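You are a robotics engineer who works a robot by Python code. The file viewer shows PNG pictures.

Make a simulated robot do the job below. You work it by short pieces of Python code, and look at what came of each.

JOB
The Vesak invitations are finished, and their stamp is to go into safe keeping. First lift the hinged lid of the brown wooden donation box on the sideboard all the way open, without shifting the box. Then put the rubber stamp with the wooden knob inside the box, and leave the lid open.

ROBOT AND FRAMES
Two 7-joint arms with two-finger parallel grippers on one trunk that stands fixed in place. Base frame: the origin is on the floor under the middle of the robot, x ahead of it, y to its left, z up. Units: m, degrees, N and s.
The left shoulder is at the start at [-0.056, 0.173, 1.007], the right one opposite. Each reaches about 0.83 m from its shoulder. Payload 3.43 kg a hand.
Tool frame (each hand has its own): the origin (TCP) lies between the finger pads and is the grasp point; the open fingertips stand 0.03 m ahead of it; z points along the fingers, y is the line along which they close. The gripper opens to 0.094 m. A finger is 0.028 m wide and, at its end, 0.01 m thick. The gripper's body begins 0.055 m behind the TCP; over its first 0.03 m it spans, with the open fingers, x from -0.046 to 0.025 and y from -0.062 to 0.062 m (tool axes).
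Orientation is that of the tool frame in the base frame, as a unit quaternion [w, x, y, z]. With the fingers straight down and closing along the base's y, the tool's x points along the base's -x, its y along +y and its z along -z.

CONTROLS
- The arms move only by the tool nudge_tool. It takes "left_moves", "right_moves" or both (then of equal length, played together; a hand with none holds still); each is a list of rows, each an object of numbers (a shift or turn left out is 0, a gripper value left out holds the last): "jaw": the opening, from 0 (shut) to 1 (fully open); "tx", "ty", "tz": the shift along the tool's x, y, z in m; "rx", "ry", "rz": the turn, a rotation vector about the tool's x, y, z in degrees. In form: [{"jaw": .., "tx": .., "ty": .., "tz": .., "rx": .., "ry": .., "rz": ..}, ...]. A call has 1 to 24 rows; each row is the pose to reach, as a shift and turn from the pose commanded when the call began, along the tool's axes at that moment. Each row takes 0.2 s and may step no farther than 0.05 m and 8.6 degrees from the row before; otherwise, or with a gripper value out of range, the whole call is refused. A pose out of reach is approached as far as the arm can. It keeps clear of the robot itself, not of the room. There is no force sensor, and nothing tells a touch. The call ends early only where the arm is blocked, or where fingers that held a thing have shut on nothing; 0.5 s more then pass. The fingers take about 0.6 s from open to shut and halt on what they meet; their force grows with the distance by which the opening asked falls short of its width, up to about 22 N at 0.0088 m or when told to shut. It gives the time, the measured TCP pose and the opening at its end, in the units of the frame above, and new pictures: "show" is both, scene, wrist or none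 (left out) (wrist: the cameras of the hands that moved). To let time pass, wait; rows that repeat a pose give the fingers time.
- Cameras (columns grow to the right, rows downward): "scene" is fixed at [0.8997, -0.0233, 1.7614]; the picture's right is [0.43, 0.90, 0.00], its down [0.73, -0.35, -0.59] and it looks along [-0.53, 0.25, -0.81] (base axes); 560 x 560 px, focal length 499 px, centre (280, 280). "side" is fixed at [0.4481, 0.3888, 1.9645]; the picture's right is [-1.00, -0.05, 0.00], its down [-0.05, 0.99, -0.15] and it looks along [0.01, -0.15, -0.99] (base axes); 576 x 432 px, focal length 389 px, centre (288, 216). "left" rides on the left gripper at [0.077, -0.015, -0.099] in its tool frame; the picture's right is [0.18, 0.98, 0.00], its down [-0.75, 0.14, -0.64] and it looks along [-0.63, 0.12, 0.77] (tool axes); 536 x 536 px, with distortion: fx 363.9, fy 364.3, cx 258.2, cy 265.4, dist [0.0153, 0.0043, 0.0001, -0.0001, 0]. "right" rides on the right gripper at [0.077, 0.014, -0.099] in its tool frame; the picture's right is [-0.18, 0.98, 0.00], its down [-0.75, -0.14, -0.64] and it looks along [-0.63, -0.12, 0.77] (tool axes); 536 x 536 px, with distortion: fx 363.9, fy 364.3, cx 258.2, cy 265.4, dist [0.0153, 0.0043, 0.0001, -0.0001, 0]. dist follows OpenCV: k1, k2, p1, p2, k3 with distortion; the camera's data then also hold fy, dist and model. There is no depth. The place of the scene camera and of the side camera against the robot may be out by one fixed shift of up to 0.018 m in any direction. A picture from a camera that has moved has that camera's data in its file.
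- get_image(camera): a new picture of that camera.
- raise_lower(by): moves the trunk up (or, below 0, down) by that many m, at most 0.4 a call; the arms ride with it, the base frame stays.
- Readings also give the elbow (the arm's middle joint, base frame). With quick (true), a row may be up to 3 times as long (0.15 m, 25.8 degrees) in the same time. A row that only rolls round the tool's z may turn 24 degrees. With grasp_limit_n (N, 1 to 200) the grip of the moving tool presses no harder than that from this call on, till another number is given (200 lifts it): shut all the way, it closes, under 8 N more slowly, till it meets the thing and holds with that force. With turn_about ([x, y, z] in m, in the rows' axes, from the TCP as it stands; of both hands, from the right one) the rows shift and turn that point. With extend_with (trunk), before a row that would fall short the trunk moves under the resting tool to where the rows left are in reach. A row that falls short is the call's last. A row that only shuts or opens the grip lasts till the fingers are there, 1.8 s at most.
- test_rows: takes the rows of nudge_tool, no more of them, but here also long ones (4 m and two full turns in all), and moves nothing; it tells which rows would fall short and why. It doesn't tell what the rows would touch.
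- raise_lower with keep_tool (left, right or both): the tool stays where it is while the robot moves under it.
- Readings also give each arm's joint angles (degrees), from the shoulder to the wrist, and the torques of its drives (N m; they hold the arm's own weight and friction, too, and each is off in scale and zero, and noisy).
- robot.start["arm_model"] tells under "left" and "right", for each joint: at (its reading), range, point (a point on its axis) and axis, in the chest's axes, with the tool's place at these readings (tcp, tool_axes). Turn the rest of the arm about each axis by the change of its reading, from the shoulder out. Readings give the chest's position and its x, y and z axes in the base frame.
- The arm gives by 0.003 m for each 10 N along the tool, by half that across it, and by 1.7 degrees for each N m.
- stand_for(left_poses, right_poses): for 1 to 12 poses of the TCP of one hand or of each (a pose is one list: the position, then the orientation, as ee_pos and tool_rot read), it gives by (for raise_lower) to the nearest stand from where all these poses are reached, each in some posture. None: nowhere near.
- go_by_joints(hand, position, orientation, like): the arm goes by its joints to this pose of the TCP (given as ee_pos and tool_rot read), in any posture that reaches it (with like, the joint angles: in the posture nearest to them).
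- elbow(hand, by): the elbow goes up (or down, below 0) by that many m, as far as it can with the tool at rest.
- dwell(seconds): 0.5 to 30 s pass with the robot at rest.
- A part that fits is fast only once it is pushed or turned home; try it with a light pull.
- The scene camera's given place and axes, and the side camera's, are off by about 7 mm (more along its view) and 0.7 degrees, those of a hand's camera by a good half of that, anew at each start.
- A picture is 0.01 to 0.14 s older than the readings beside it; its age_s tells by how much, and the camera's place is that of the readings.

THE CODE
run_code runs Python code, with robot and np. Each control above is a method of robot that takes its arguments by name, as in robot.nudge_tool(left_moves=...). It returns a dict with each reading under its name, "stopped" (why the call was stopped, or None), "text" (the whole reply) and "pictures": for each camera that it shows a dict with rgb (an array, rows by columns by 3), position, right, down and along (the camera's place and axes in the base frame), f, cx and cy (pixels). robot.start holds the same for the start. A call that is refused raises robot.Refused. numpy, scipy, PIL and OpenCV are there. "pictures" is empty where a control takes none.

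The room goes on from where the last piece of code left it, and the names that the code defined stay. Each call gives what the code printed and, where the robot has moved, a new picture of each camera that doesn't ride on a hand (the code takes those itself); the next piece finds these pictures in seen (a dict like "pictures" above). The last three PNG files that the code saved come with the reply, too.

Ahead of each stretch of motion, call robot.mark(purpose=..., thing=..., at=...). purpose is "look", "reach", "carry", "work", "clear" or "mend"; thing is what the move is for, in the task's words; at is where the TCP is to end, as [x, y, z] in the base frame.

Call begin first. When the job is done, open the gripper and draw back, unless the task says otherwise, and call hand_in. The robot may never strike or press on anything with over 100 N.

Request:
begin()

```text
The code runs in /workdir/runs/start0.
time: 0.0
left_ee_pos: [0.0606, 0.526, 1.1705]
left_tool_rot: [0.001, 0.0, 1.0, 0.002]
left_width: 0.094
left_joint angles: [45.4, -15.2, -17.2, 79.0, -6.2, 93.8, -65.9]
left_joint torques: [-0.11, -8.55, 0.52, -5.88, -0.07, -0.03, -0.11]
left_elbow: [-0.0568, 0.2569, 1.3189]
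right_ee_pos: [0.2931, 0.0494, 1.1706]
right_tool_rot: [0.001, 0.0, 1.0, 0.0]
right_width: 0.0941
right_joint angles: [-51.4, 23.3, -2.1, 67.5, -18.5, 98.8, 46.7]
right_joint torques: [-5.16, -10.74, 2.27, -6.2, 0.01, 0.18, 0.07]
right_elbow: [0.0867, -0.1536, 1.2983]
trunk travel left (down, up): [-0.283, 0.052]
chest position: [-0.0866, -0.0002, 1.0103]
chest axes: [[0.9901, 0.0, -0.1404], [0.0, 1.0, 0.0], [0.1404, 0.0, 0.9901]]
at 0 s; pictures: scene, side
```

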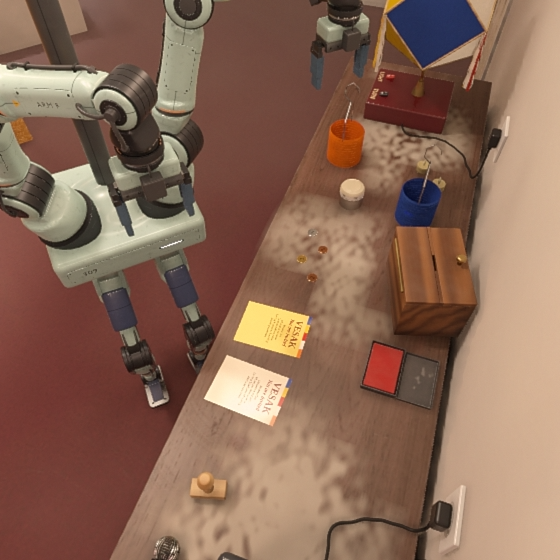

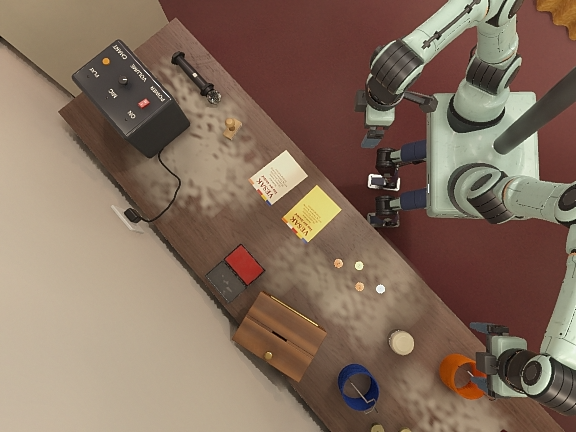

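```python
from PIL import Image
import json
s=robot.start
print(s.keys())
for k,v in s['pictures'].items():
    print(k,{a:b for a,b in v.items() if a!='rgb'})
print(json.dumps(s['arm_model'],indent=0,default=str).replace('\n',''))
def crop(p,box,name,sc=5):
    im=Image.fromarray(p['rgb']).crop(box); im=im.resize((im.width*sc,im.height*sc),Image.LANCZOS); im.save(name)
crop(s['pictures']['scene'],(350,170,510,350),'a.png',5)
crop(s['pictures']['side'],(210,270,390,420),'b.png',6)
```

```text
dict_keys(['stopped', 'text', 'time', 'left_ee_pos', 'left_tool_rot', 'left_width', 'left_joint angles', 'left_joint torques', 'left_elbow', 'right_ee_pos', 'right_tool_rot', 'right_width', 'right_joint angles', 'right_joint torques', 'right_elbow', 'trunk travel left (down, up)', 'chest position', 'chest axes', 'pictures', 'arm_model'])
scene {'position': array([ 0.8997, -0.0233,  1.7614]), 'right': array([0.435 , 0.9004, 0.    ]), 'down': array([ 0.7302, -0.3528, -0.5851]), 'along': array([-0.5268,  0.2546, -0.8109]), 'f': 498.8, 'cx': 280.0, 'cy': 280.0, 'age_s': 0.046}
right {'position': array([0.2163, 0.0627, 1.2694]), 'right': array([1.845e-01, 9.828e-01, 4.000e-04]), 'down': array([ 0.7532, -0.1417,  0.6424]), 'along': array([ 0.6314, -0.1183, -0.7664]), 'f': 363.9, 'cx': 258.2, 'cy': 265.4, 'fy': 364.3, 'dist': array([ 0.0153,  0.0043,  0.0001, -0.0001,  0.    ]), 'model': 'radial', 'age_s': 0.048}
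left {'position': array([-0.0169,  0.5106,  1.2698]), 'right': array([-1.848e-01,  9.827e-01,  8.000e-04]), 'down': array([0.7545, 0.1413, 0.6409]), 'along': array([ 0.6298,  0.1191, -0.7675]), 'f': 363.9, 'cx': 258.2, 'cy': 265.4, 'fy': 364.3, 'dist': array([ 0.0153,  0.0043,  0.0001, -0.0001,  0.    ]), 'model': 'radial', 'age_s': 0.028}
side {'position': array([0.4481, 0.3888, 1.9645]), 'right': array([-0.9989, -0.0469,  0.    ]), 'down': array([-0.0464,  0.988 , -0.1471]), 'along': array([ 0.0069, -0.147 , -0.9891]), 'f': 389.0, 'cx': 288.0, 'cy': 216.0, 'age_s': 0.088}
{"left": {"at": [45.45,-15.15,-17.19,79.01,-6.17,93.81,-65.91],"range": [[-129.0,129.0],[-84.0,118.0],[-147.0,147.0],[2.0,147.0],[-164.0,164.0],[-115.0,115.0],[-172.0,172.0]],"point": [[0.03,0.1192,-0.1485],[0.03,0.1734,0.0],[0.0123,0.1885,0.0939],[-0.0136,0.2556,0.3107],[0.0145,0.3417,0.3568],[0.0941,0.5261,0.382],[0.1039,0.5262,0.3127]],"axis": [[0.0,0.3429,0.9394],[-0.7126,0.659,-0.2406],[0.1834,-0.156,-0.9706],[-0.8809,0.4121,-0.2327],[-0.3934,-0.9109,-0.1244],[-0.9041,0.4078,-0.1277],[-0.1405,-0.0015,0.9901]],"slides": [false,false,false,false,false,false,false],"tcp": [0.1229,0.5264,0.179],"tool_axes": [[-0.9901,-0.0003,-0.1405],[-0.0005,1.0,0.0015],[0.1405,0.0015,-0.9901]]},"right": {"at": [-51.37,23.3,-2.08,67.5,-18.53,98.83,46.68],"range": [[-129.0,129.0],[-84.0,118.0],[-147.0,147.0],[2.0,147.0],[-164.0,164.0],[-115.0,115.0],[-172.0,172.0]],"point": [[0.03,-0.1192,-0.1485],[0.03,-0.1734,0.0],[0.0539,-0.1758,0.0937],[0.1309,-0.1534,0.3076],[0.1928,-0.0965,0.3648],[0.3243,0.0489,0.4149],[0.3342,0.0489,0.3456]],"axis": [[0.0,0.3429,-0.9394],[-0.7813,0.5864,0.214],[0.2469,-0.0246,0.9687],[-0.76,0.6153,0.2094],[0.65,0.7185,0.2477],[-0.7199,0.6865,-0.1021],[0.1407,0.0003,-0.9901]],"slides": [false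,false,false,false,false,false,false],"tcp": [0.3532,0.0489,0.2119],"tool_axes": [[-0.9901,0.0005,-0.1407],[0.0005,1.0,0.0004],[0.1407,0.0003,-0.9901]]}}
at 0 s; pictures: a.png, b.png
```

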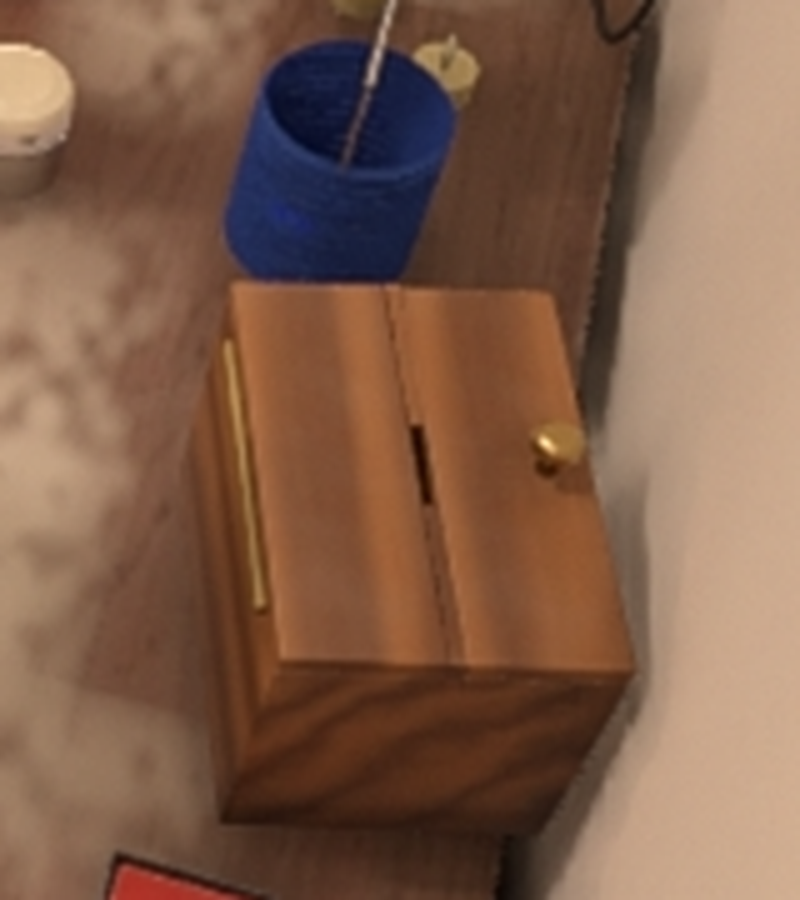

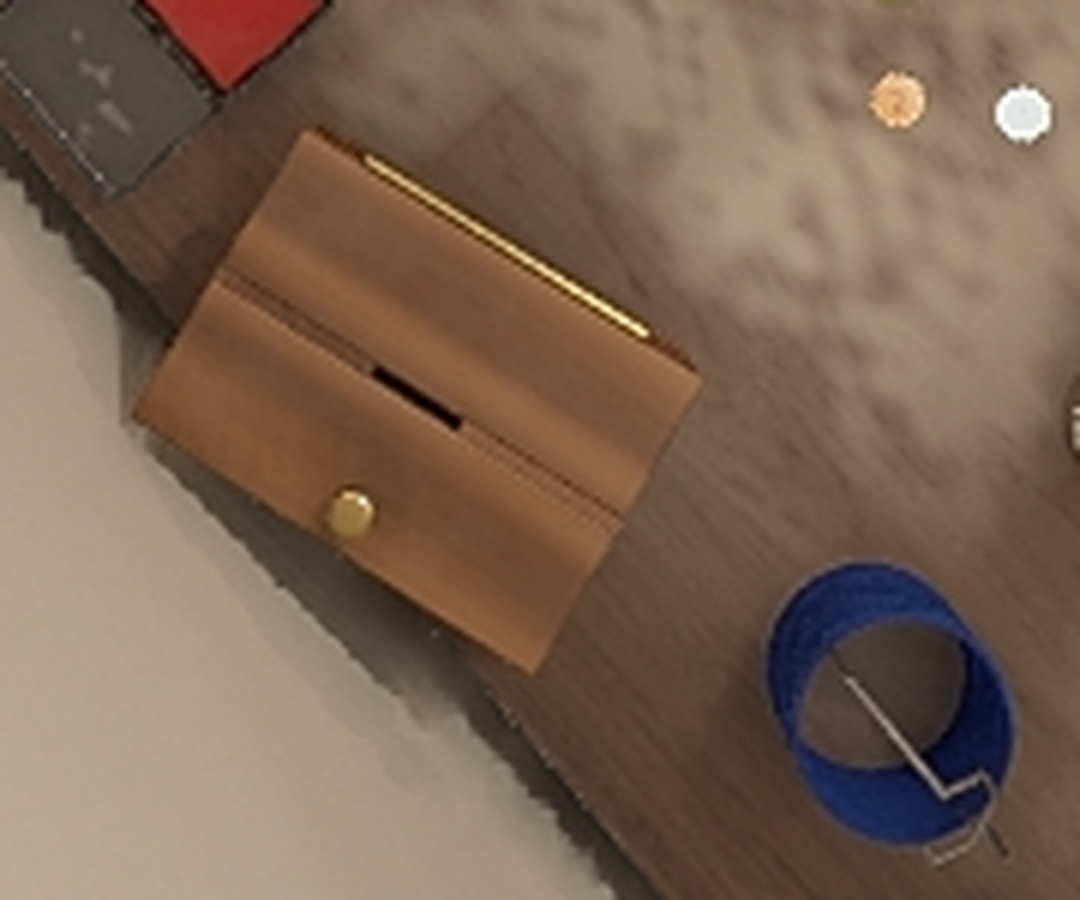

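```python
import cv2
P0=s['pictures']
def ray(p,uv):
    fx=p['f'];fy=p.get('fy',fx)
    if 'dist' in p:
        K=np.array([[fx,0,p['cx']],[0,fy,p['cy']],[0,0,1]])
        x,y=cv2.undistortPoints(np.array([[uv]],float),K,np.array(p['dist']))[0,0]
    else: x=(uv[0]-p['cx'])/fx;y=(uv[1]-p['cy'])/fy
    d=p['along']+x*p['right']+y*p['down']
    return np.array(p['position']),d/np.linalg.norm(d)
def tri(*obs):
    A=np.zeros((3,3));b=np.zeros(3);rs=[]
    for p,uv in obs:
        o,d=ray(p,uv);M=np.eye(3)-np.outer(d,d);A+=M;b+=M@o;rs.append((o,M))
    X=np.linalg.solve(A,b)
    return X,[round(float(np.linalg.norm(M@(X-o))),4) for o,M in rs]
def onz(p,uv,z):
    o,d=ray(p,uv);return o+d*(z-o[2])/d[2]
def proj(p,X):
    v=np.array(X)-p['position'];x=v@p['right']/(v@p['along']);y=v@p['down']/(v@p['along'])
    if 'dist' in p:
        k=p['dist'];r2=x*x+y*y;f=1+k[0]*r2+k[1]*r2*r2;x*=f;y*=f
    return np.array([p['cx']+p['f']*x,p['cy']+p.get('fy',p['f'])*y])
np.set_printoptions(precision=4,suppress=True)
A=lambda u,v:(350+u/5,170+v/5)
B=lambda u,v:(210+u/6,270+v/6)
for n,a,b in [('hingeL corner',A(232,283),B(703,378)),('hingeR corner',A(281,659),B(306,131)),('farR',A(635,671),B(132,415)),('farL',A(551,291),B(533,674)),('knob',A(558,443),B(351,512)),('hL',A(228,340),B(648,334)),('hR',A(261,610),B(366,157))]:
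    print(n,*tri((P0['scene'],a),(P0['side'],b)))
print('yellow',tri((P0['scene'],(250,301)),(P0['side'],(341,209))),tri((P0['scene'],(234,338)),(P0['side'],(317,185))))
print('stamp',tri((P0['scene'],(205,480)),(P0['side'],(230,123))))
for c in ['left','right']:
    Image.fromarray(P0[c]['rgb']).resize((1072,1072),Image.LANCZOS).save(c+'.png')
im=Image.new('RGB',(1280,640))
im.paste(Image.fromarray(P0['scene']['rgb']).crop((168,446,248,526)).resize((640,640),Image.LANCZOS),(0,0))
im.paste(Image.fromarray(P0['side']['rgb']).crop((192,88,272,168)).resize((640,640),Image.LANCZOS),(640,0))
im.save('c.png')
```

```text
hingeL corner [0.3406 0.5345 0.9306] [0.0002, 0.0002]
hingeR corner [0.5171 0.4392 0.9314] [0.0011, 0.0011]
farR [0.584  0.5611 0.9336] [0.0007, 0.0007]
farL [0.408  0.6574 0.9333] [0.0002, 0.0002]
knob [0.4875 0.5924 0.9514] [0.0002, 0.0002]
hL [0.3643 0.5179 0.925 ] [0.0002, 0.0002]
hR [0.4906 0.4494 0.9246] [0.001, 0.001]
yellow (array([0.298 , 0.1886, 0.8011]), [0.002, 0.002]) (array([0.3732, 0.1178, 0.8035]), [0.0016, 0.0016])
stamp (array([ 0.6416, -0.0437,  0.8643]), [0.0017, 0.0017])
at 0 s; pictures: left.png, right.png, c.png
```

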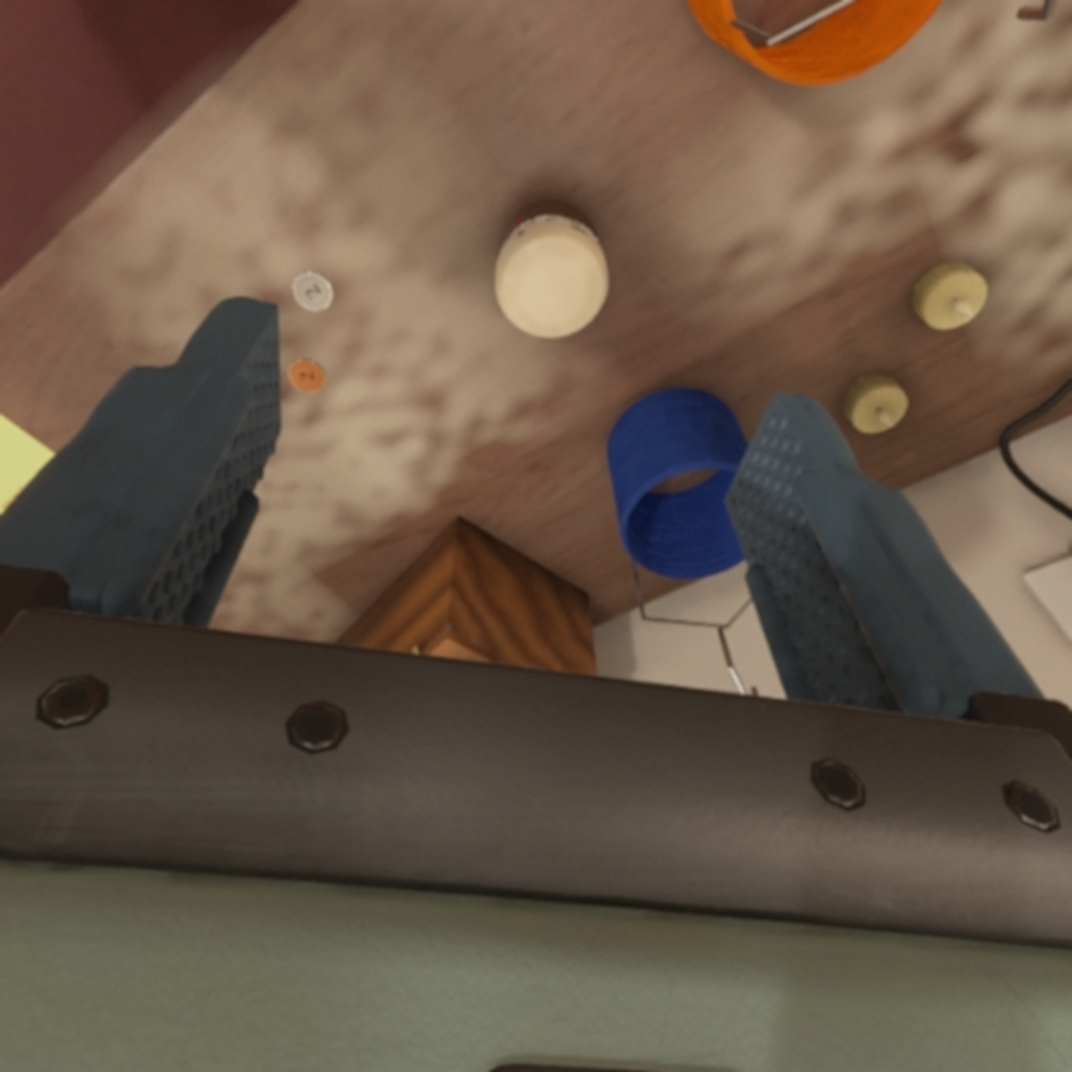

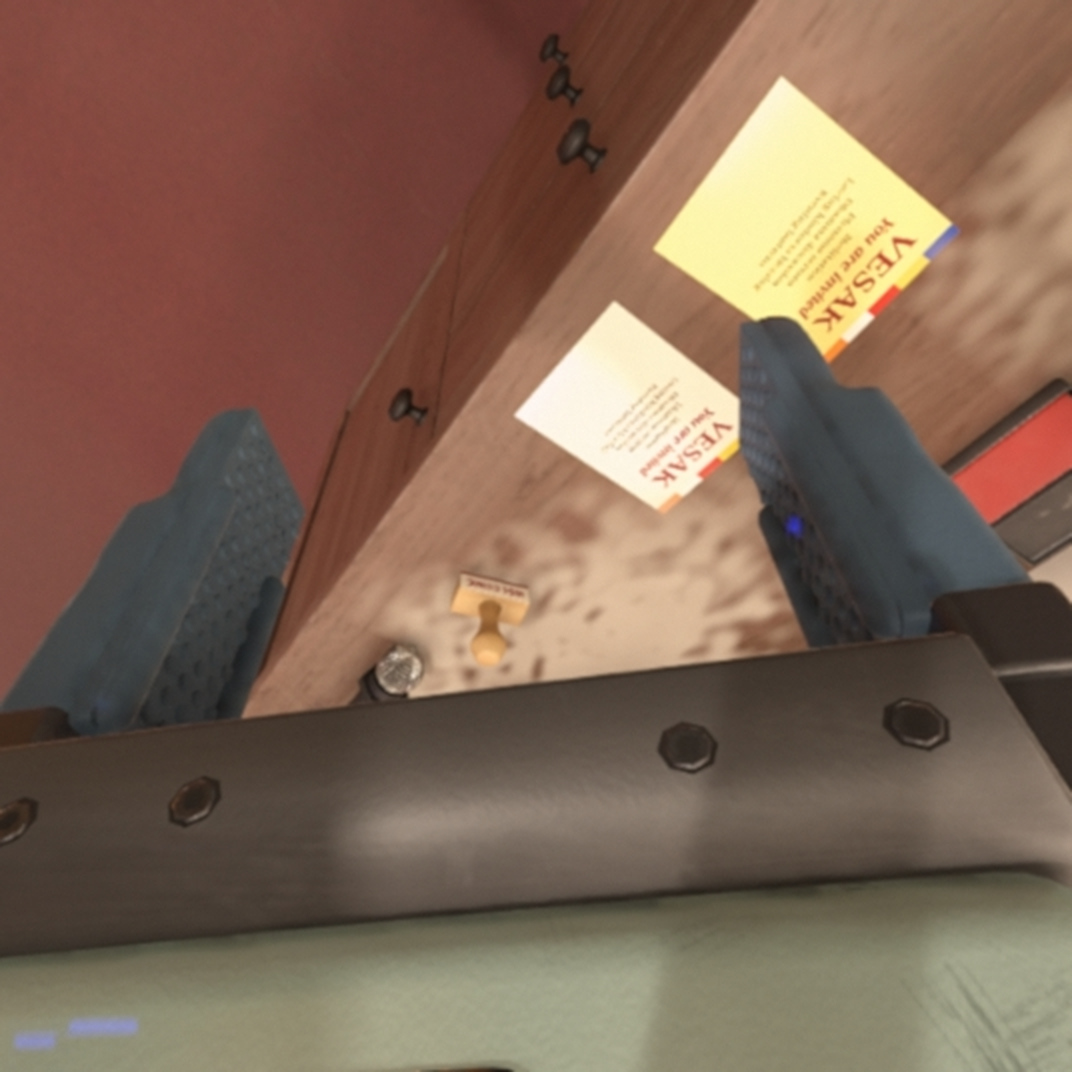

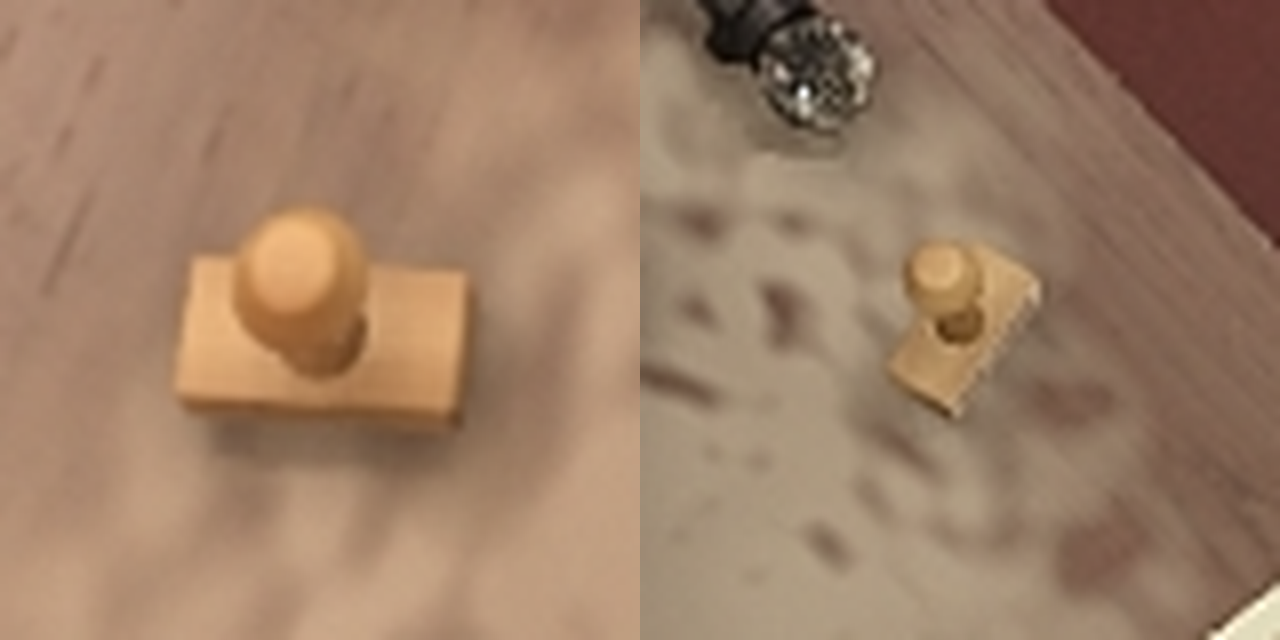

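```python
def avg(c,n=6):
    ps=[robot.get_image(camera=c)['pictures'][c] for i in range(n)]
    p=dict(ps[0]);p['rgb']=np.mean([q['rgb'].astype(float) for q in ps],0).round().astype(np.uint8);return p
def cropg(p,box,name,sc=5):
    im=Image.fromarray(p['rgb']).crop(box); im=im.resize((im.width*sc,im.height*sc),Image.BICUBIC); im.save(name)
cropg(P0['scene'],(190,130,490,440),'a.png',4)
cropg(P0['side'],(200,130,500,432),'b.png',4)
H=lambda u,v:(u/2,v/2)
for n,c,uv,z in [('y1','right',H(782,76),0.802),('y2','right',H(654,248),.802),('p1','right',H(614,302),.802),('p2','right',H(515,414),.802),('stamp','right',H(488,650),.86),('coinw','left',H(312,291),.802),('coino','left',H(306,375),.802),('boxb','left',H(460,517),.802),('boxt','left',H(447,637),.931)]:
    print(n,onz(P0[c],uv,z))
print(onz(P0['side'],B(1023,113),.802),onz(P0['side'],B(897,99),.802))
```

```text
y1 [0.3095 0.1932 0.802 ]
y2 [0.3888 0.1188 0.802 ]
p1 [0.4191 0.0906 0.802 ]
p2 [0.4907 0.0103 0.802 ]
stamp [ 0.6789 -0.0486  0.86  ]
coinw [0.1907 0.4138 0.802 ]
coino [0.2531 0.41   0.802 ]
boxb [0.361  0.5348 0.802 ]
boxt [0.3637 0.5337 0.931 ]
[0.1745 0.4195 0.802 ] [0.2362 0.4156 0.802 ]
at 0 s; pictures: a.png, b.png
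```

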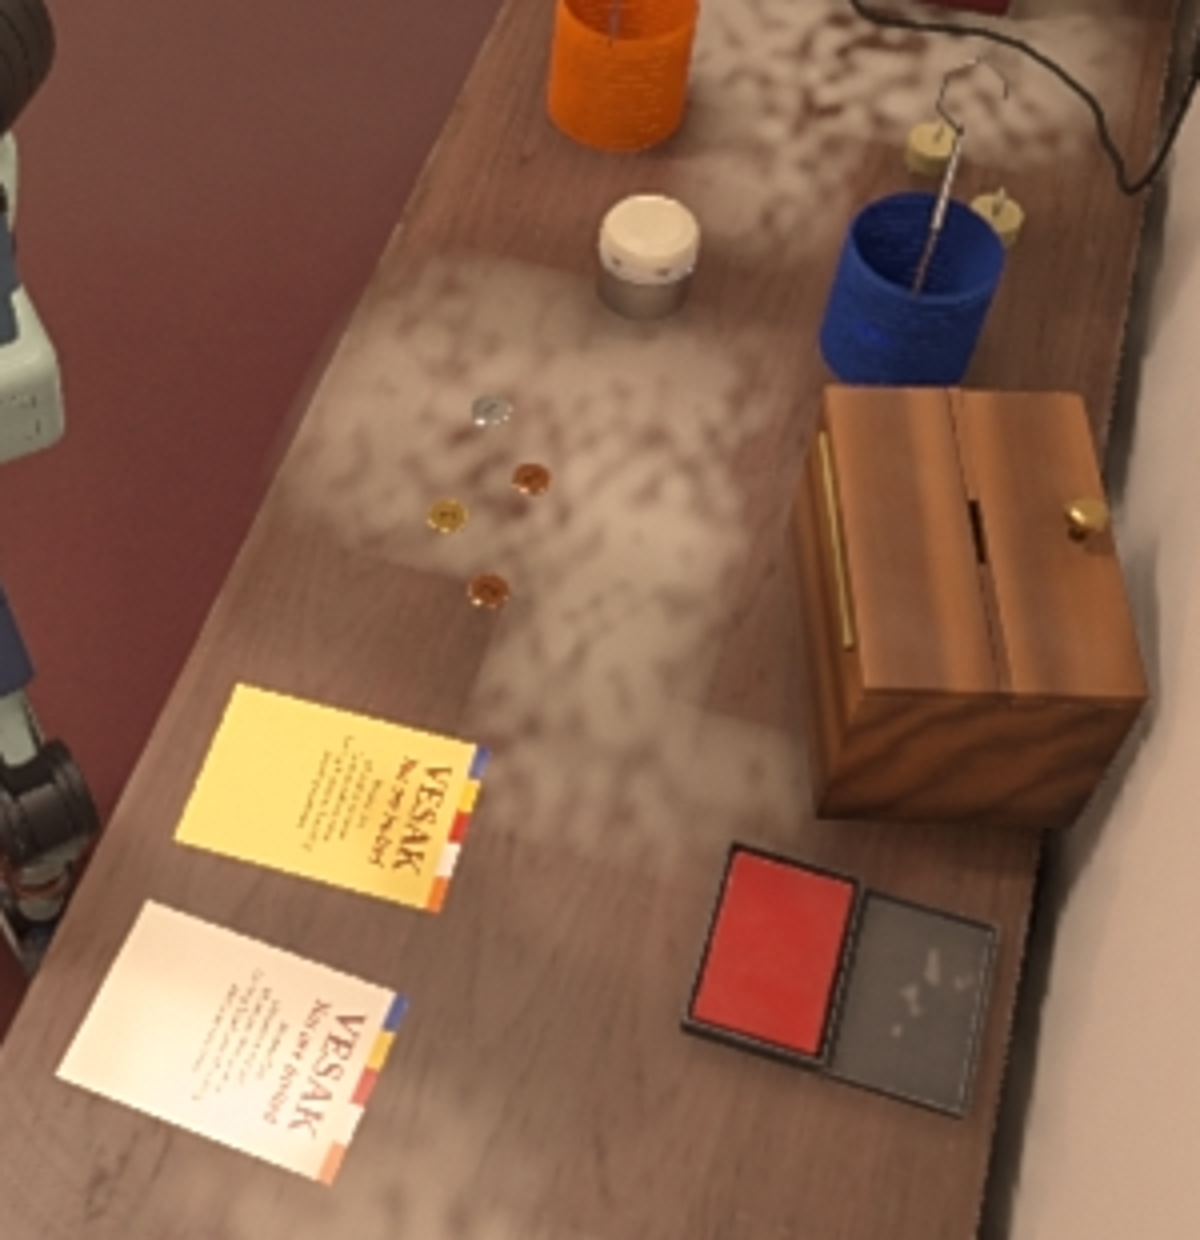

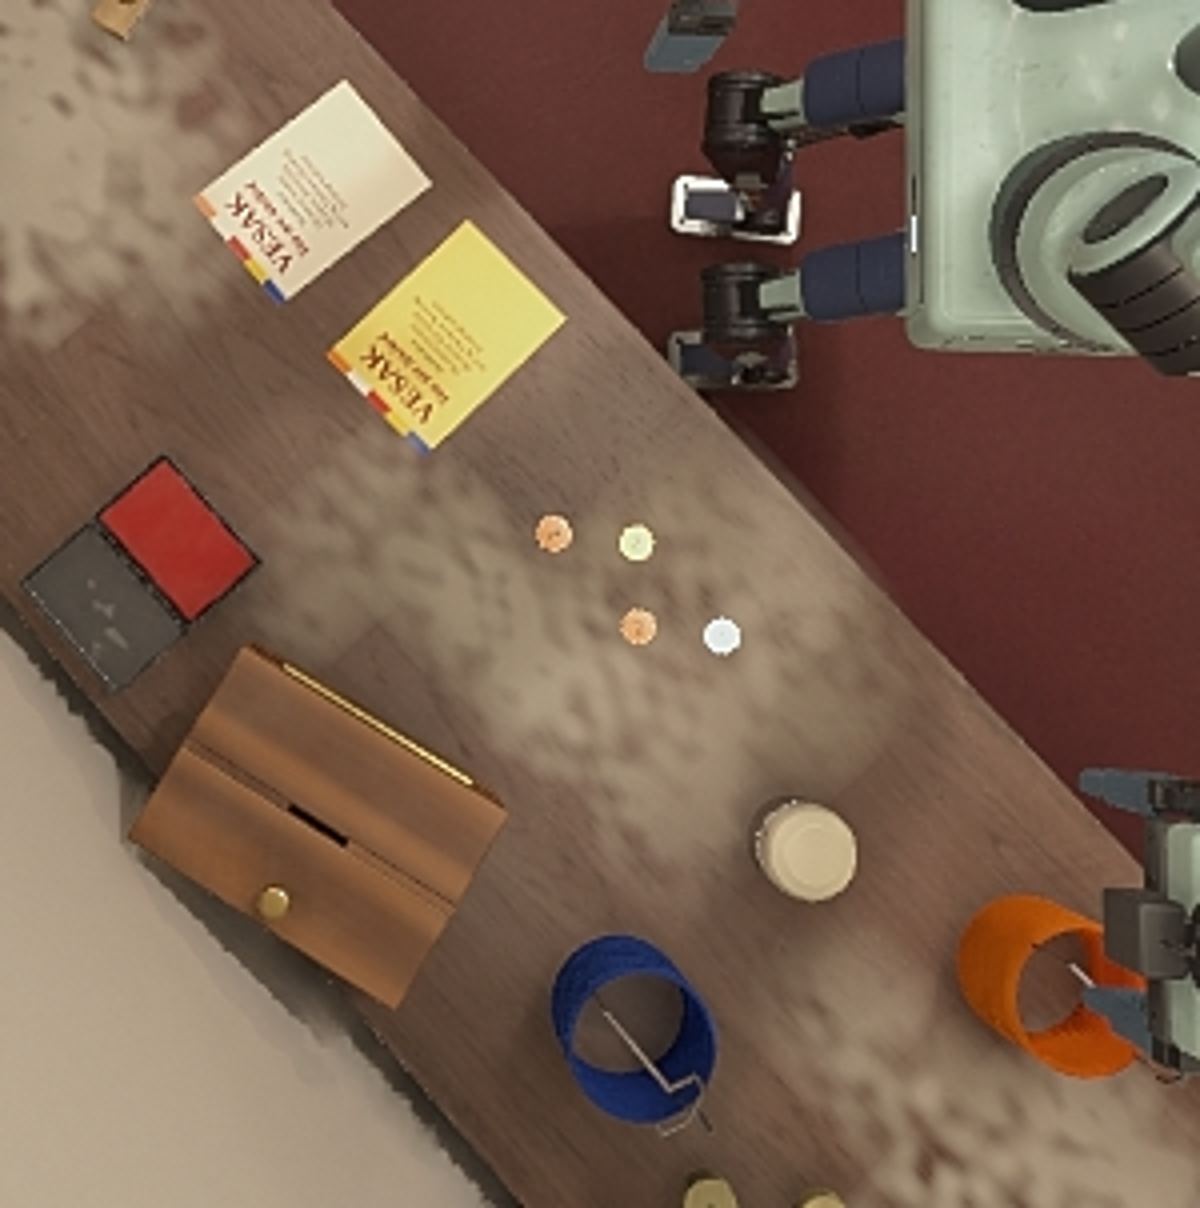

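```python
from scipy.optimize import least_squares
from scipy.spatial.transform import Rotation as Rot, Slerp
SA=lambda u,v:(190+u/4,130+v/4)
SB=lambda u,v:(200+u/4,130+v/4)
PIC={'scene':P0['scene'],'side':P0['side'],'left0':P0['left'],'right0':P0['right']}
OBS={
'y1':{'scene':SA(238,684),'side':SB(568,319),'right0':H(782,76)},
'y2':{'scene':SA(173,838),'side':SB(467,219),'right0':H(654,248)},
'y3':{'scene':SA(491,748),'side':SB(427,455),'right0':H(961,231)},
'y4':{'scene':SA(439,914),'side':SB(325,356)},
'p1':{'scene':SA(148,899),'side':SB(433,184),'right0':H(614,302)},
'p2':{'scene':SA(55,1076),'side':SB(344,79),'right0':H(515,414)},
'p3':{'scene':SA(410,997),'side':SB(280,304)},
'p4':{'scene':SA(331,1187),'side':SB(191,201),'right0':H(664,514)},
'cw':{'scene':SA(491,410),'side':SB(722,636),'left0':H(312,291)},
'co':{'scene':SA(531,479),'side':SB(638,626),'left0':H(306,375)},
'cy':{'scene':SA(447,516),'side':SB(636,542)},
'co2':{'scene':SA(488,591),'side':SB(553,533)},
'jar':{'scene':SA(650,226),'side':SB(811,853),'left0':H(551,286)},
'bHL':{'scene':A(232,283),'side':B(703,378),'left0':H(447,637)},
'bHR':{'scene':A(281,659),'side':B(306,131)},
'bFR':{'scene':A(635,671),'side':B(132,415)},
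'bFL':{'scene':A(551,291),'side':B(533,674)},
'knob':{'scene':A(558,443),'side':B(351,512)},
'hL':{'scene':A(228,340),'side':B(648,334)},
'hR':{'scene':A(261,610),'side':B(366,157)},
'stamptop':{'scene':(168+293/8,446+263/8),'side':(192+(934-640)/8,88+267/8),'right0':H(487,657)},
}
FLAT=['y1','y2','y3','y4','p1','p2','p3','p4']
CAMS=['scene','side','left','right']
def camof(n): return [c for c in CAMS if n.startswith(c)][0]
def corr(p,d):
    M=np.array([p['right'],p['down'],p['along']]).T
    U,_,Vt=np.linalg.svd(M);M=U@Vt
    M2=M@Rot.from_rotvec(d[3:6]).as_matrix()
    q=dict(p);q['position']=p['position']+M@d[:3];q['right'],q['down'],q['along']=M2.T;return q
def BA(extra=None):
    names=list(OBS)
    X0=[tri(*[(PIC[c],uv) for c,uv in OBS[n].items()])[0] for n in names]
    def unpack(x):
        D={c:x[6*i:6*i+6] for i,c in enumerate(CAMS)};sh=x[24:27];zt=x[27]
        X=dict(zip(names,x[28:].reshape(-1,3)));return D,sh,zt,X
    def mk(p,c,D,sh):
        q=corr(p,D[c])
        if c in('scene','side'): q['position']=q['position']+sh
        return q
    def f(x):
        D,sh,zt,X=unpack(x);r=[]
        Q={k:mk(p,camof(k),D,sh) for k,p in PIC.items()}
        for n in names:
            for c,uv in OBS[n].items(): r+=list((proj(Q[c],X[n])-uv)/(0.4 if c[0]=='s' else 0.8))
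        for c in CAMS:
            k=1 if c[0]=='s' else 0.55
            r+=list(D[c][:3]/(k*np.array([.004,.004,.007])))+list(D[c][3:]/np.radians(0.45*k))
        r+=list(sh/0.008)
        r+=[(X[n][2]-zt)/0.0005 for n in FLAT]+[(X[n][2]-zt-0.0015)/0.0007 for n in ['cw','co','cy','co2']]
        zb=np.mean([X[n][2] for n in ['bHL','bHR','bFR','bFL']]);r+=[(X[n][2]-zb)/0.0005 for n in ['bHL','bHR','bFR','bFL']]
        if extra: r+=extra(Q,X)
        return np.array(r)
    sol=least_squares(f,np.r_[np.zeros(27),0.8,np.ravel(X0)],loss='soft_l1',f_scale=2,x_scale=0.01)
    D,sh,zt,X=unpack(sol.x)
    print('cost',sol.cost,'shift',sh,'zt',zt)
    for c in CAMS: print(c,D[c][:3],np.degrees(D[c][3:]))
    sd=np.sqrt(np.diag(np.linalg.inv(sol.jac.T@sol.jac)))[28:].reshape(-1,3)
    for i,n in enumerate(names): print(n,X[n],sd[i],{c:round(float(np.linalg.norm(proj(mk(PIC[c],camof(c),D,sh),X[n])-uv)),1) for c,uv in OBS[n].items()})
    return (lambda p,c:mk(p,c,D,sh)),X,zt
fix,X,zt=BA()
```

```text
cost 9.22565414495374 shift [ 0.0032 -0.0014  0.0035] zt 0.8158719725277689
scene [ 0.0004  0.0004 -0.0018] [0.27   0.1199 0.1252]
side [ 0.     -0.0005 -0.0017] [-0.0462 -0.263  -0.1974]
left [-0.0004  0.0004  0.002 ] [-0.0664 -0.0179  0.0678]
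right [ 0.0001 -0.0009 -0.0021] [ 0.0558  0.0154 -0.1403]
y1 [0.3042 0.1898 0.8158] [0.0029 0.0023 0.0045] {'scene': 0.2, 'side': 0.2, 'right0': 0.1}
y2 [0.3815 0.1173 0.8159] [0.0032 0.0024 0.0045] {'scene': 0.2, 'side': 0.3, 'right0': 0.2}
y3 [0.4057 0.2988 0.8159] [0.0033 0.0023 0.0045] {'scene': 0.4, 'side': 0.6, 'right0': 0.2}
y4 [0.4847 0.2264 0.8158] [0.0036 0.0024 0.0045] {'scene': 0.1, 'side': 0.2}
p1 [0.4099 0.0908 0.816 ] [0.0033 0.0025 0.0045] {'scene': 0.3, 'side': 0.2, 'right0': 0.9}
p2 [0.4809 0.0116 0.8159] [0.0037 0.0029 0.0045] {'scene': 0.1, 'side': 0.1, 'right0': 0.5}
p3 [0.5205 0.1904 0.8159] [0.0038 0.0024 0.0045] {'scene': 0.3, 'side': 0.4}
p4 [0.5926 0.1121 0.8158] [0.0041 0.0026 0.0045] {'scene': 0.3, 'side': 0.4, 'right0': 0.2}
cw [0.1852 0.4176 0.8174] [0.0028 0.0024 0.0045] {'scene': 0.1, 'side': 0.2, 'left0': 0.3}
co [0.2458 0.4135 0.8173] [0.0029 0.0024 0.0045] {'scene': 0.2, 'side': 0.2, 'left0': 0.1}
cy [0.249  0.3533 0.8173] [0.0029 0.0023 0.0045] {'scene': 0.1, 'side': 0.1}
co2 [0.3099 0.3493 0.8173] [0.0031 0.0023 0.0045] {'scene': 0.2, 'side': 0.2}
jar [0.1339 0.5583 0.8722] [0.0027 0.0028 0.0046] {'scene': 0.3, 'side': 0.3, 'left0': 0.2}
bHL [0.3482 0.5321 0.9457] [0.0033 0.0026 0.0037] {'scene': 0.0, 'side': 0.1, 'left0': 0.3}
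bHR [0.5233 0.4377 0.9457] [0.0039 0.0025 0.0037] {'scene': 0.2, 'side': 0.2}
bFR [0.5893 0.5595 0.9457] [0.0042 0.003  0.0037] {'scene': 0.0, 'side': 0.0}
bFL [0.4142 0.6551 0.9458] [0.0037 0.0032 0.0038] {'scene': 0.2, 'side': 0.2}
knob [0.4934 0.5903 0.9643] [0.0039 0.0031 0.0041] {'scene': 0.0, 'side': 0.0}
hL [0.3717 0.5156 0.94  ] [0.0034 0.0027 0.0043] {'scene': 0.0, 'side': 0.0}
hR [0.4969 0.4479 0.9383] [0.0038 0.0026 0.0042] {'scene': 0.1, 'side': 0.1}
stamptop [ 0.6487 -0.0407  0.8932] [0.0045 0.0032 0.0042] {'scene': 0.1, 'side': 0.4, 'right0': 0.5}
at 0 s; pictures: none, as the robot has not moved
```

```python
sc=fix(P0['scene'],'scene');sd=fix(P0['side'],'side');l0=fix(P0['left'],'left');r0=fix(P0['right'],'right')
print('back edge',onz(sd,SB(0,595),zt),onz(sd,SB(525,1205),zt),onz(sc,SA(978,1230),zt),onz(sc,SA(1172,30),zt))
print('front edge',onz(sd,SB(330,0),zt),onz(sd,SB(1140,860),zt),onz(r0,H(757,0),zt),onz(r0,H(262,675),zt))
print('hook top',tri((sc,SA(976,60)),(sd,SB(690,1125))),tri((sc,SA(958,132)),(sd,SB(671,1090))))
C1=lambda u,v:(168+u/8,446+v/8);C2=lambda u,v:(192+(u-640)/8,88+v/8)
for a,b in [((194,256),(1033,278)),((470,270),(948,411)),((460,413),(888,372)),((176,397),(975,240))]:
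    print(tri((sc,C1(*a)),(sd,C2(*b))))
def ori(yaw,tilt,roll=0):
    # fingers down, tilted by tilt toward heading yaw; roll about tool z
    return Rot.from_euler('z',yaw,degrees=True)*Rot.from_euler('y',180-tilt,degrees=True)*Rot.from_euler('z',roll,degrees=True)
def wq(R): q=R.as_quat();return [float(q[3]),float(q[0]),float(q[1]),float(q[2])]
def fq(q): return Rot.from_quat([q[1],q[2],q[3],q[0]])
for nm,p,yaw in [('stamp',[.649,-.041,.89],-17),('box',[.469,.546,.90],35),('knob',[.488,.581,.98],61.5)]:
    for t in [0,10,20,30,40,50]:
        r=robot.stand_for(left_poses=[list(p)+wq(ori(yaw,t))]);print(nm,t,r['text'][:200].replace('\n',' | '))
```

```text
back edge [0.7128 0.4156 0.8159] [0.3142 0.8129 0.8159] [0.7473 0.3813 0.8159] [0.0743 1.0519 0.8159]
front edge [ 0.4954 -0.0514  0.8159] [-0.1156  0.5601  0.8159] [0.2686 0.1756 0.8159] [ 0.7228 -0.2835  0.8159]
hook top (array([0.2488, 0.6797, 1.0446]), [0.0029, 0.0029]) (array([0.2511, 0.6778, 0.9958]), [0.001, 0.001])
(array([ 0.6216, -0.0605,  0.8378]), [0.0006, 0.0006])
(array([ 0.6506, -0.0064,  0.8361]), [0.0003, 0.0003])
(array([ 0.6759, -0.0208,  0.8332]), [0.001, 0.001])
(array([ 0.646 , -0.0752,  0.8339]), [0.0004, 0.0004])
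stamp 0 by: None
stamp 10 by: None
stamp 20 by: None
stamp 30 by: None
stamp 40 by: None
stamp 50 by: 0.0
box 0 by: None
box 10 by: None
box 20 by: 0.0
box 30 by: 0.0
box 40 by: 0.0
box 50 by: 0.0
knob 0 by: None
knob 10 by: None
knob 20 by: None
knob 30 by: None
knob 40 by: 0.0
knob 50 by: 0.0
at 0 s; pictures: scene, side
```

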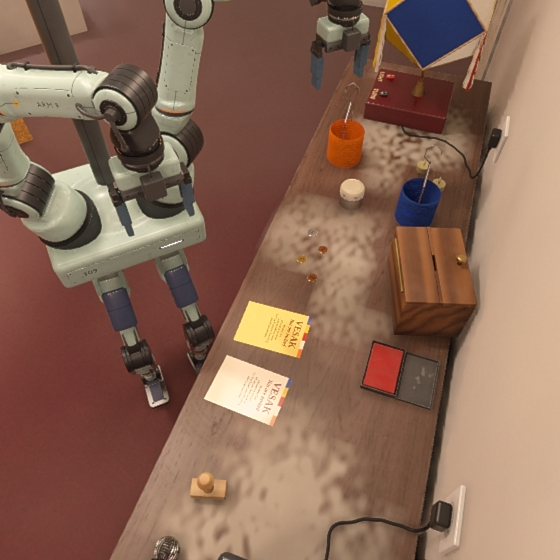

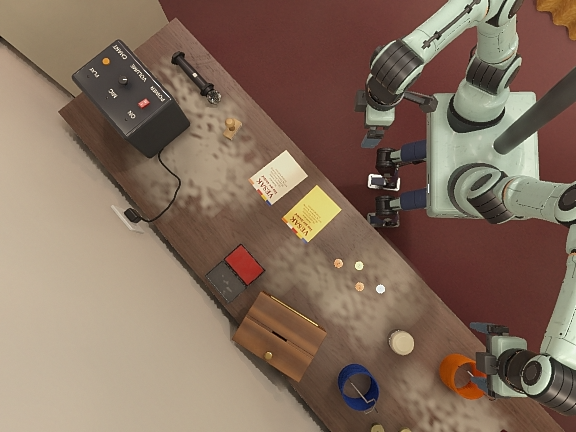

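```python
im=Image.new('RGB',(1440,1440))
im.paste(Image.fromarray(P0['scene']['rgb']).crop((60,60,240,240)).resize((720,720),Image.BICUBIC),(0,0))
im.paste(Image.fromarray(P0['scene']['rgb']).crop((290,0,390,100)).resize((720,720),Image.BICUBIC),(720,0))
im.paste(Image.fromarray(P0['side']['rgb']).crop((330,30,450,150)).resize((720,720),Image.BICUBIC),(0,720))
im.paste(Image.fromarray(P0['side']['rgb']).crop((456,305,576,425)).resize((720,720),Image.BICUBIC),(720,720))
im.save('a.png')
im=Image.new('RGB',(1440,720))
im.paste(Image.fromarray(P0['scene']['rgb']).crop((400,470,490,560)).resize((720,720),Image.BICUBIC),(0,0))
im.paste(Image.fromarray(P0['side']['rgb']).crop((90,170,180,260)).resize((720,720),Image.BICUBIC),(720,0))
im.save('b.png')
# finger outline in tool frame, from left hand camera: inner faces at y=+-0.047
Rl=fq(s['left_tool_rot']);pl=np.array(s['left_ee_pos'])
def ontool(p,uv,R,t,y):
    o,d=ray(p,uv);o=R.inv().apply(o-t);d=R.inv().apply(d);return o+d*(y-o[1])/d[1]
for uv in [(778,394),(727,497),(745,560),(810,525),(893,700)]: print(uv,ontool(l0,H(*uv),Rl,pl,.047))
for uv in [(277,305),(281,425),(255,492),(250,405),(135,615)]: print(uv,ontool(l0,H(*uv),Rl,pl,-.047))
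AM=s['arm_model']
def FK(h,q,rd):
    m=AM[h];C=np.array(rd['chest axes']).T;c=np.array(rd['chest position'])
    R=np.eye(3);t=np.zeros(3);pts=[];axs=[]
    for i in range(7):
        p=np.array(m['point'][i]);a=np.array(m['axis'][i]);a/=np.linalg.norm(a)
        pts.append(c+C@(R@p+t));axs.append(C@R@a)
        Ri=Rot.from_rotvec(a*np.radians(q[i]-m['at'][i])).as_matrix()
        t=t+R@(p-Ri@p);R=R@Ri
    return c+C@(R@np.array(m['tcp'])+t),Rot.from_matrix(C@R@np.array(m['tool_axes']).T),np.array(pts),np.array(axs)
for h in['left','right']:
    p,R,pts,_=FK(h,s[h+'_joint angles'],s);print(p,wq(R));print(pts)
```

```text
(778, 394) [0.0163 0.047  0.0267]
(727, 497) [-0.0097  0.047   0.0278]
(745, 560) [-0.0113  0.047   0.0091]
(810, 525) [ 0.0088  0.047  -0.004 ]
(893, 700) [ 0.0084  0.047  -0.0393]
(277, 305) [ 0.0175 -0.047   0.0249]
(281, 425) [-0.0076 -0.047   0.0255]
(255, 492) [-0.0101 -0.047   0.0067]
(250, 405) [ 0.008  -0.047   0.0065]
(135, 615) [ 0.0075 -0.047  -0.04  ]
[0.0602 0.5262 1.1706] [0.0003067092831342426, -1.399670210305131e-06, 0.9999991210336219, 0.0012899067563528022]
[[-0.0777  0.119   0.8591]
 [-0.0569  0.1732  1.0061]
 [-0.0613  0.1883  1.1015]
 [-0.0567  0.2552  1.3199]
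 [-0.0224  0.3413  1.3617]
 [ 0.0601  0.5256  1.3756]
 [ 0.0601  0.5258  1.3057]]
[0.2928 0.0489 1.1706] [0.0002253970574261788, 0.0003149517455054106, 0.9999998036680644, 0.0004926107968041109]
[[-0.0777 -0.1194  0.8591]
 [-0.0569 -0.1736  1.0061]
 [-0.0201 -0.176   1.0955]
 [ 0.0861 -0.1536  1.2965]
 [ 0.1554 -0.0966  1.3445]
 [ 0.2926  0.0488  1.3756]
 [ 0.2927  0.0488  1.3056]]
at 0 s; pictures: a.png, b.png
```

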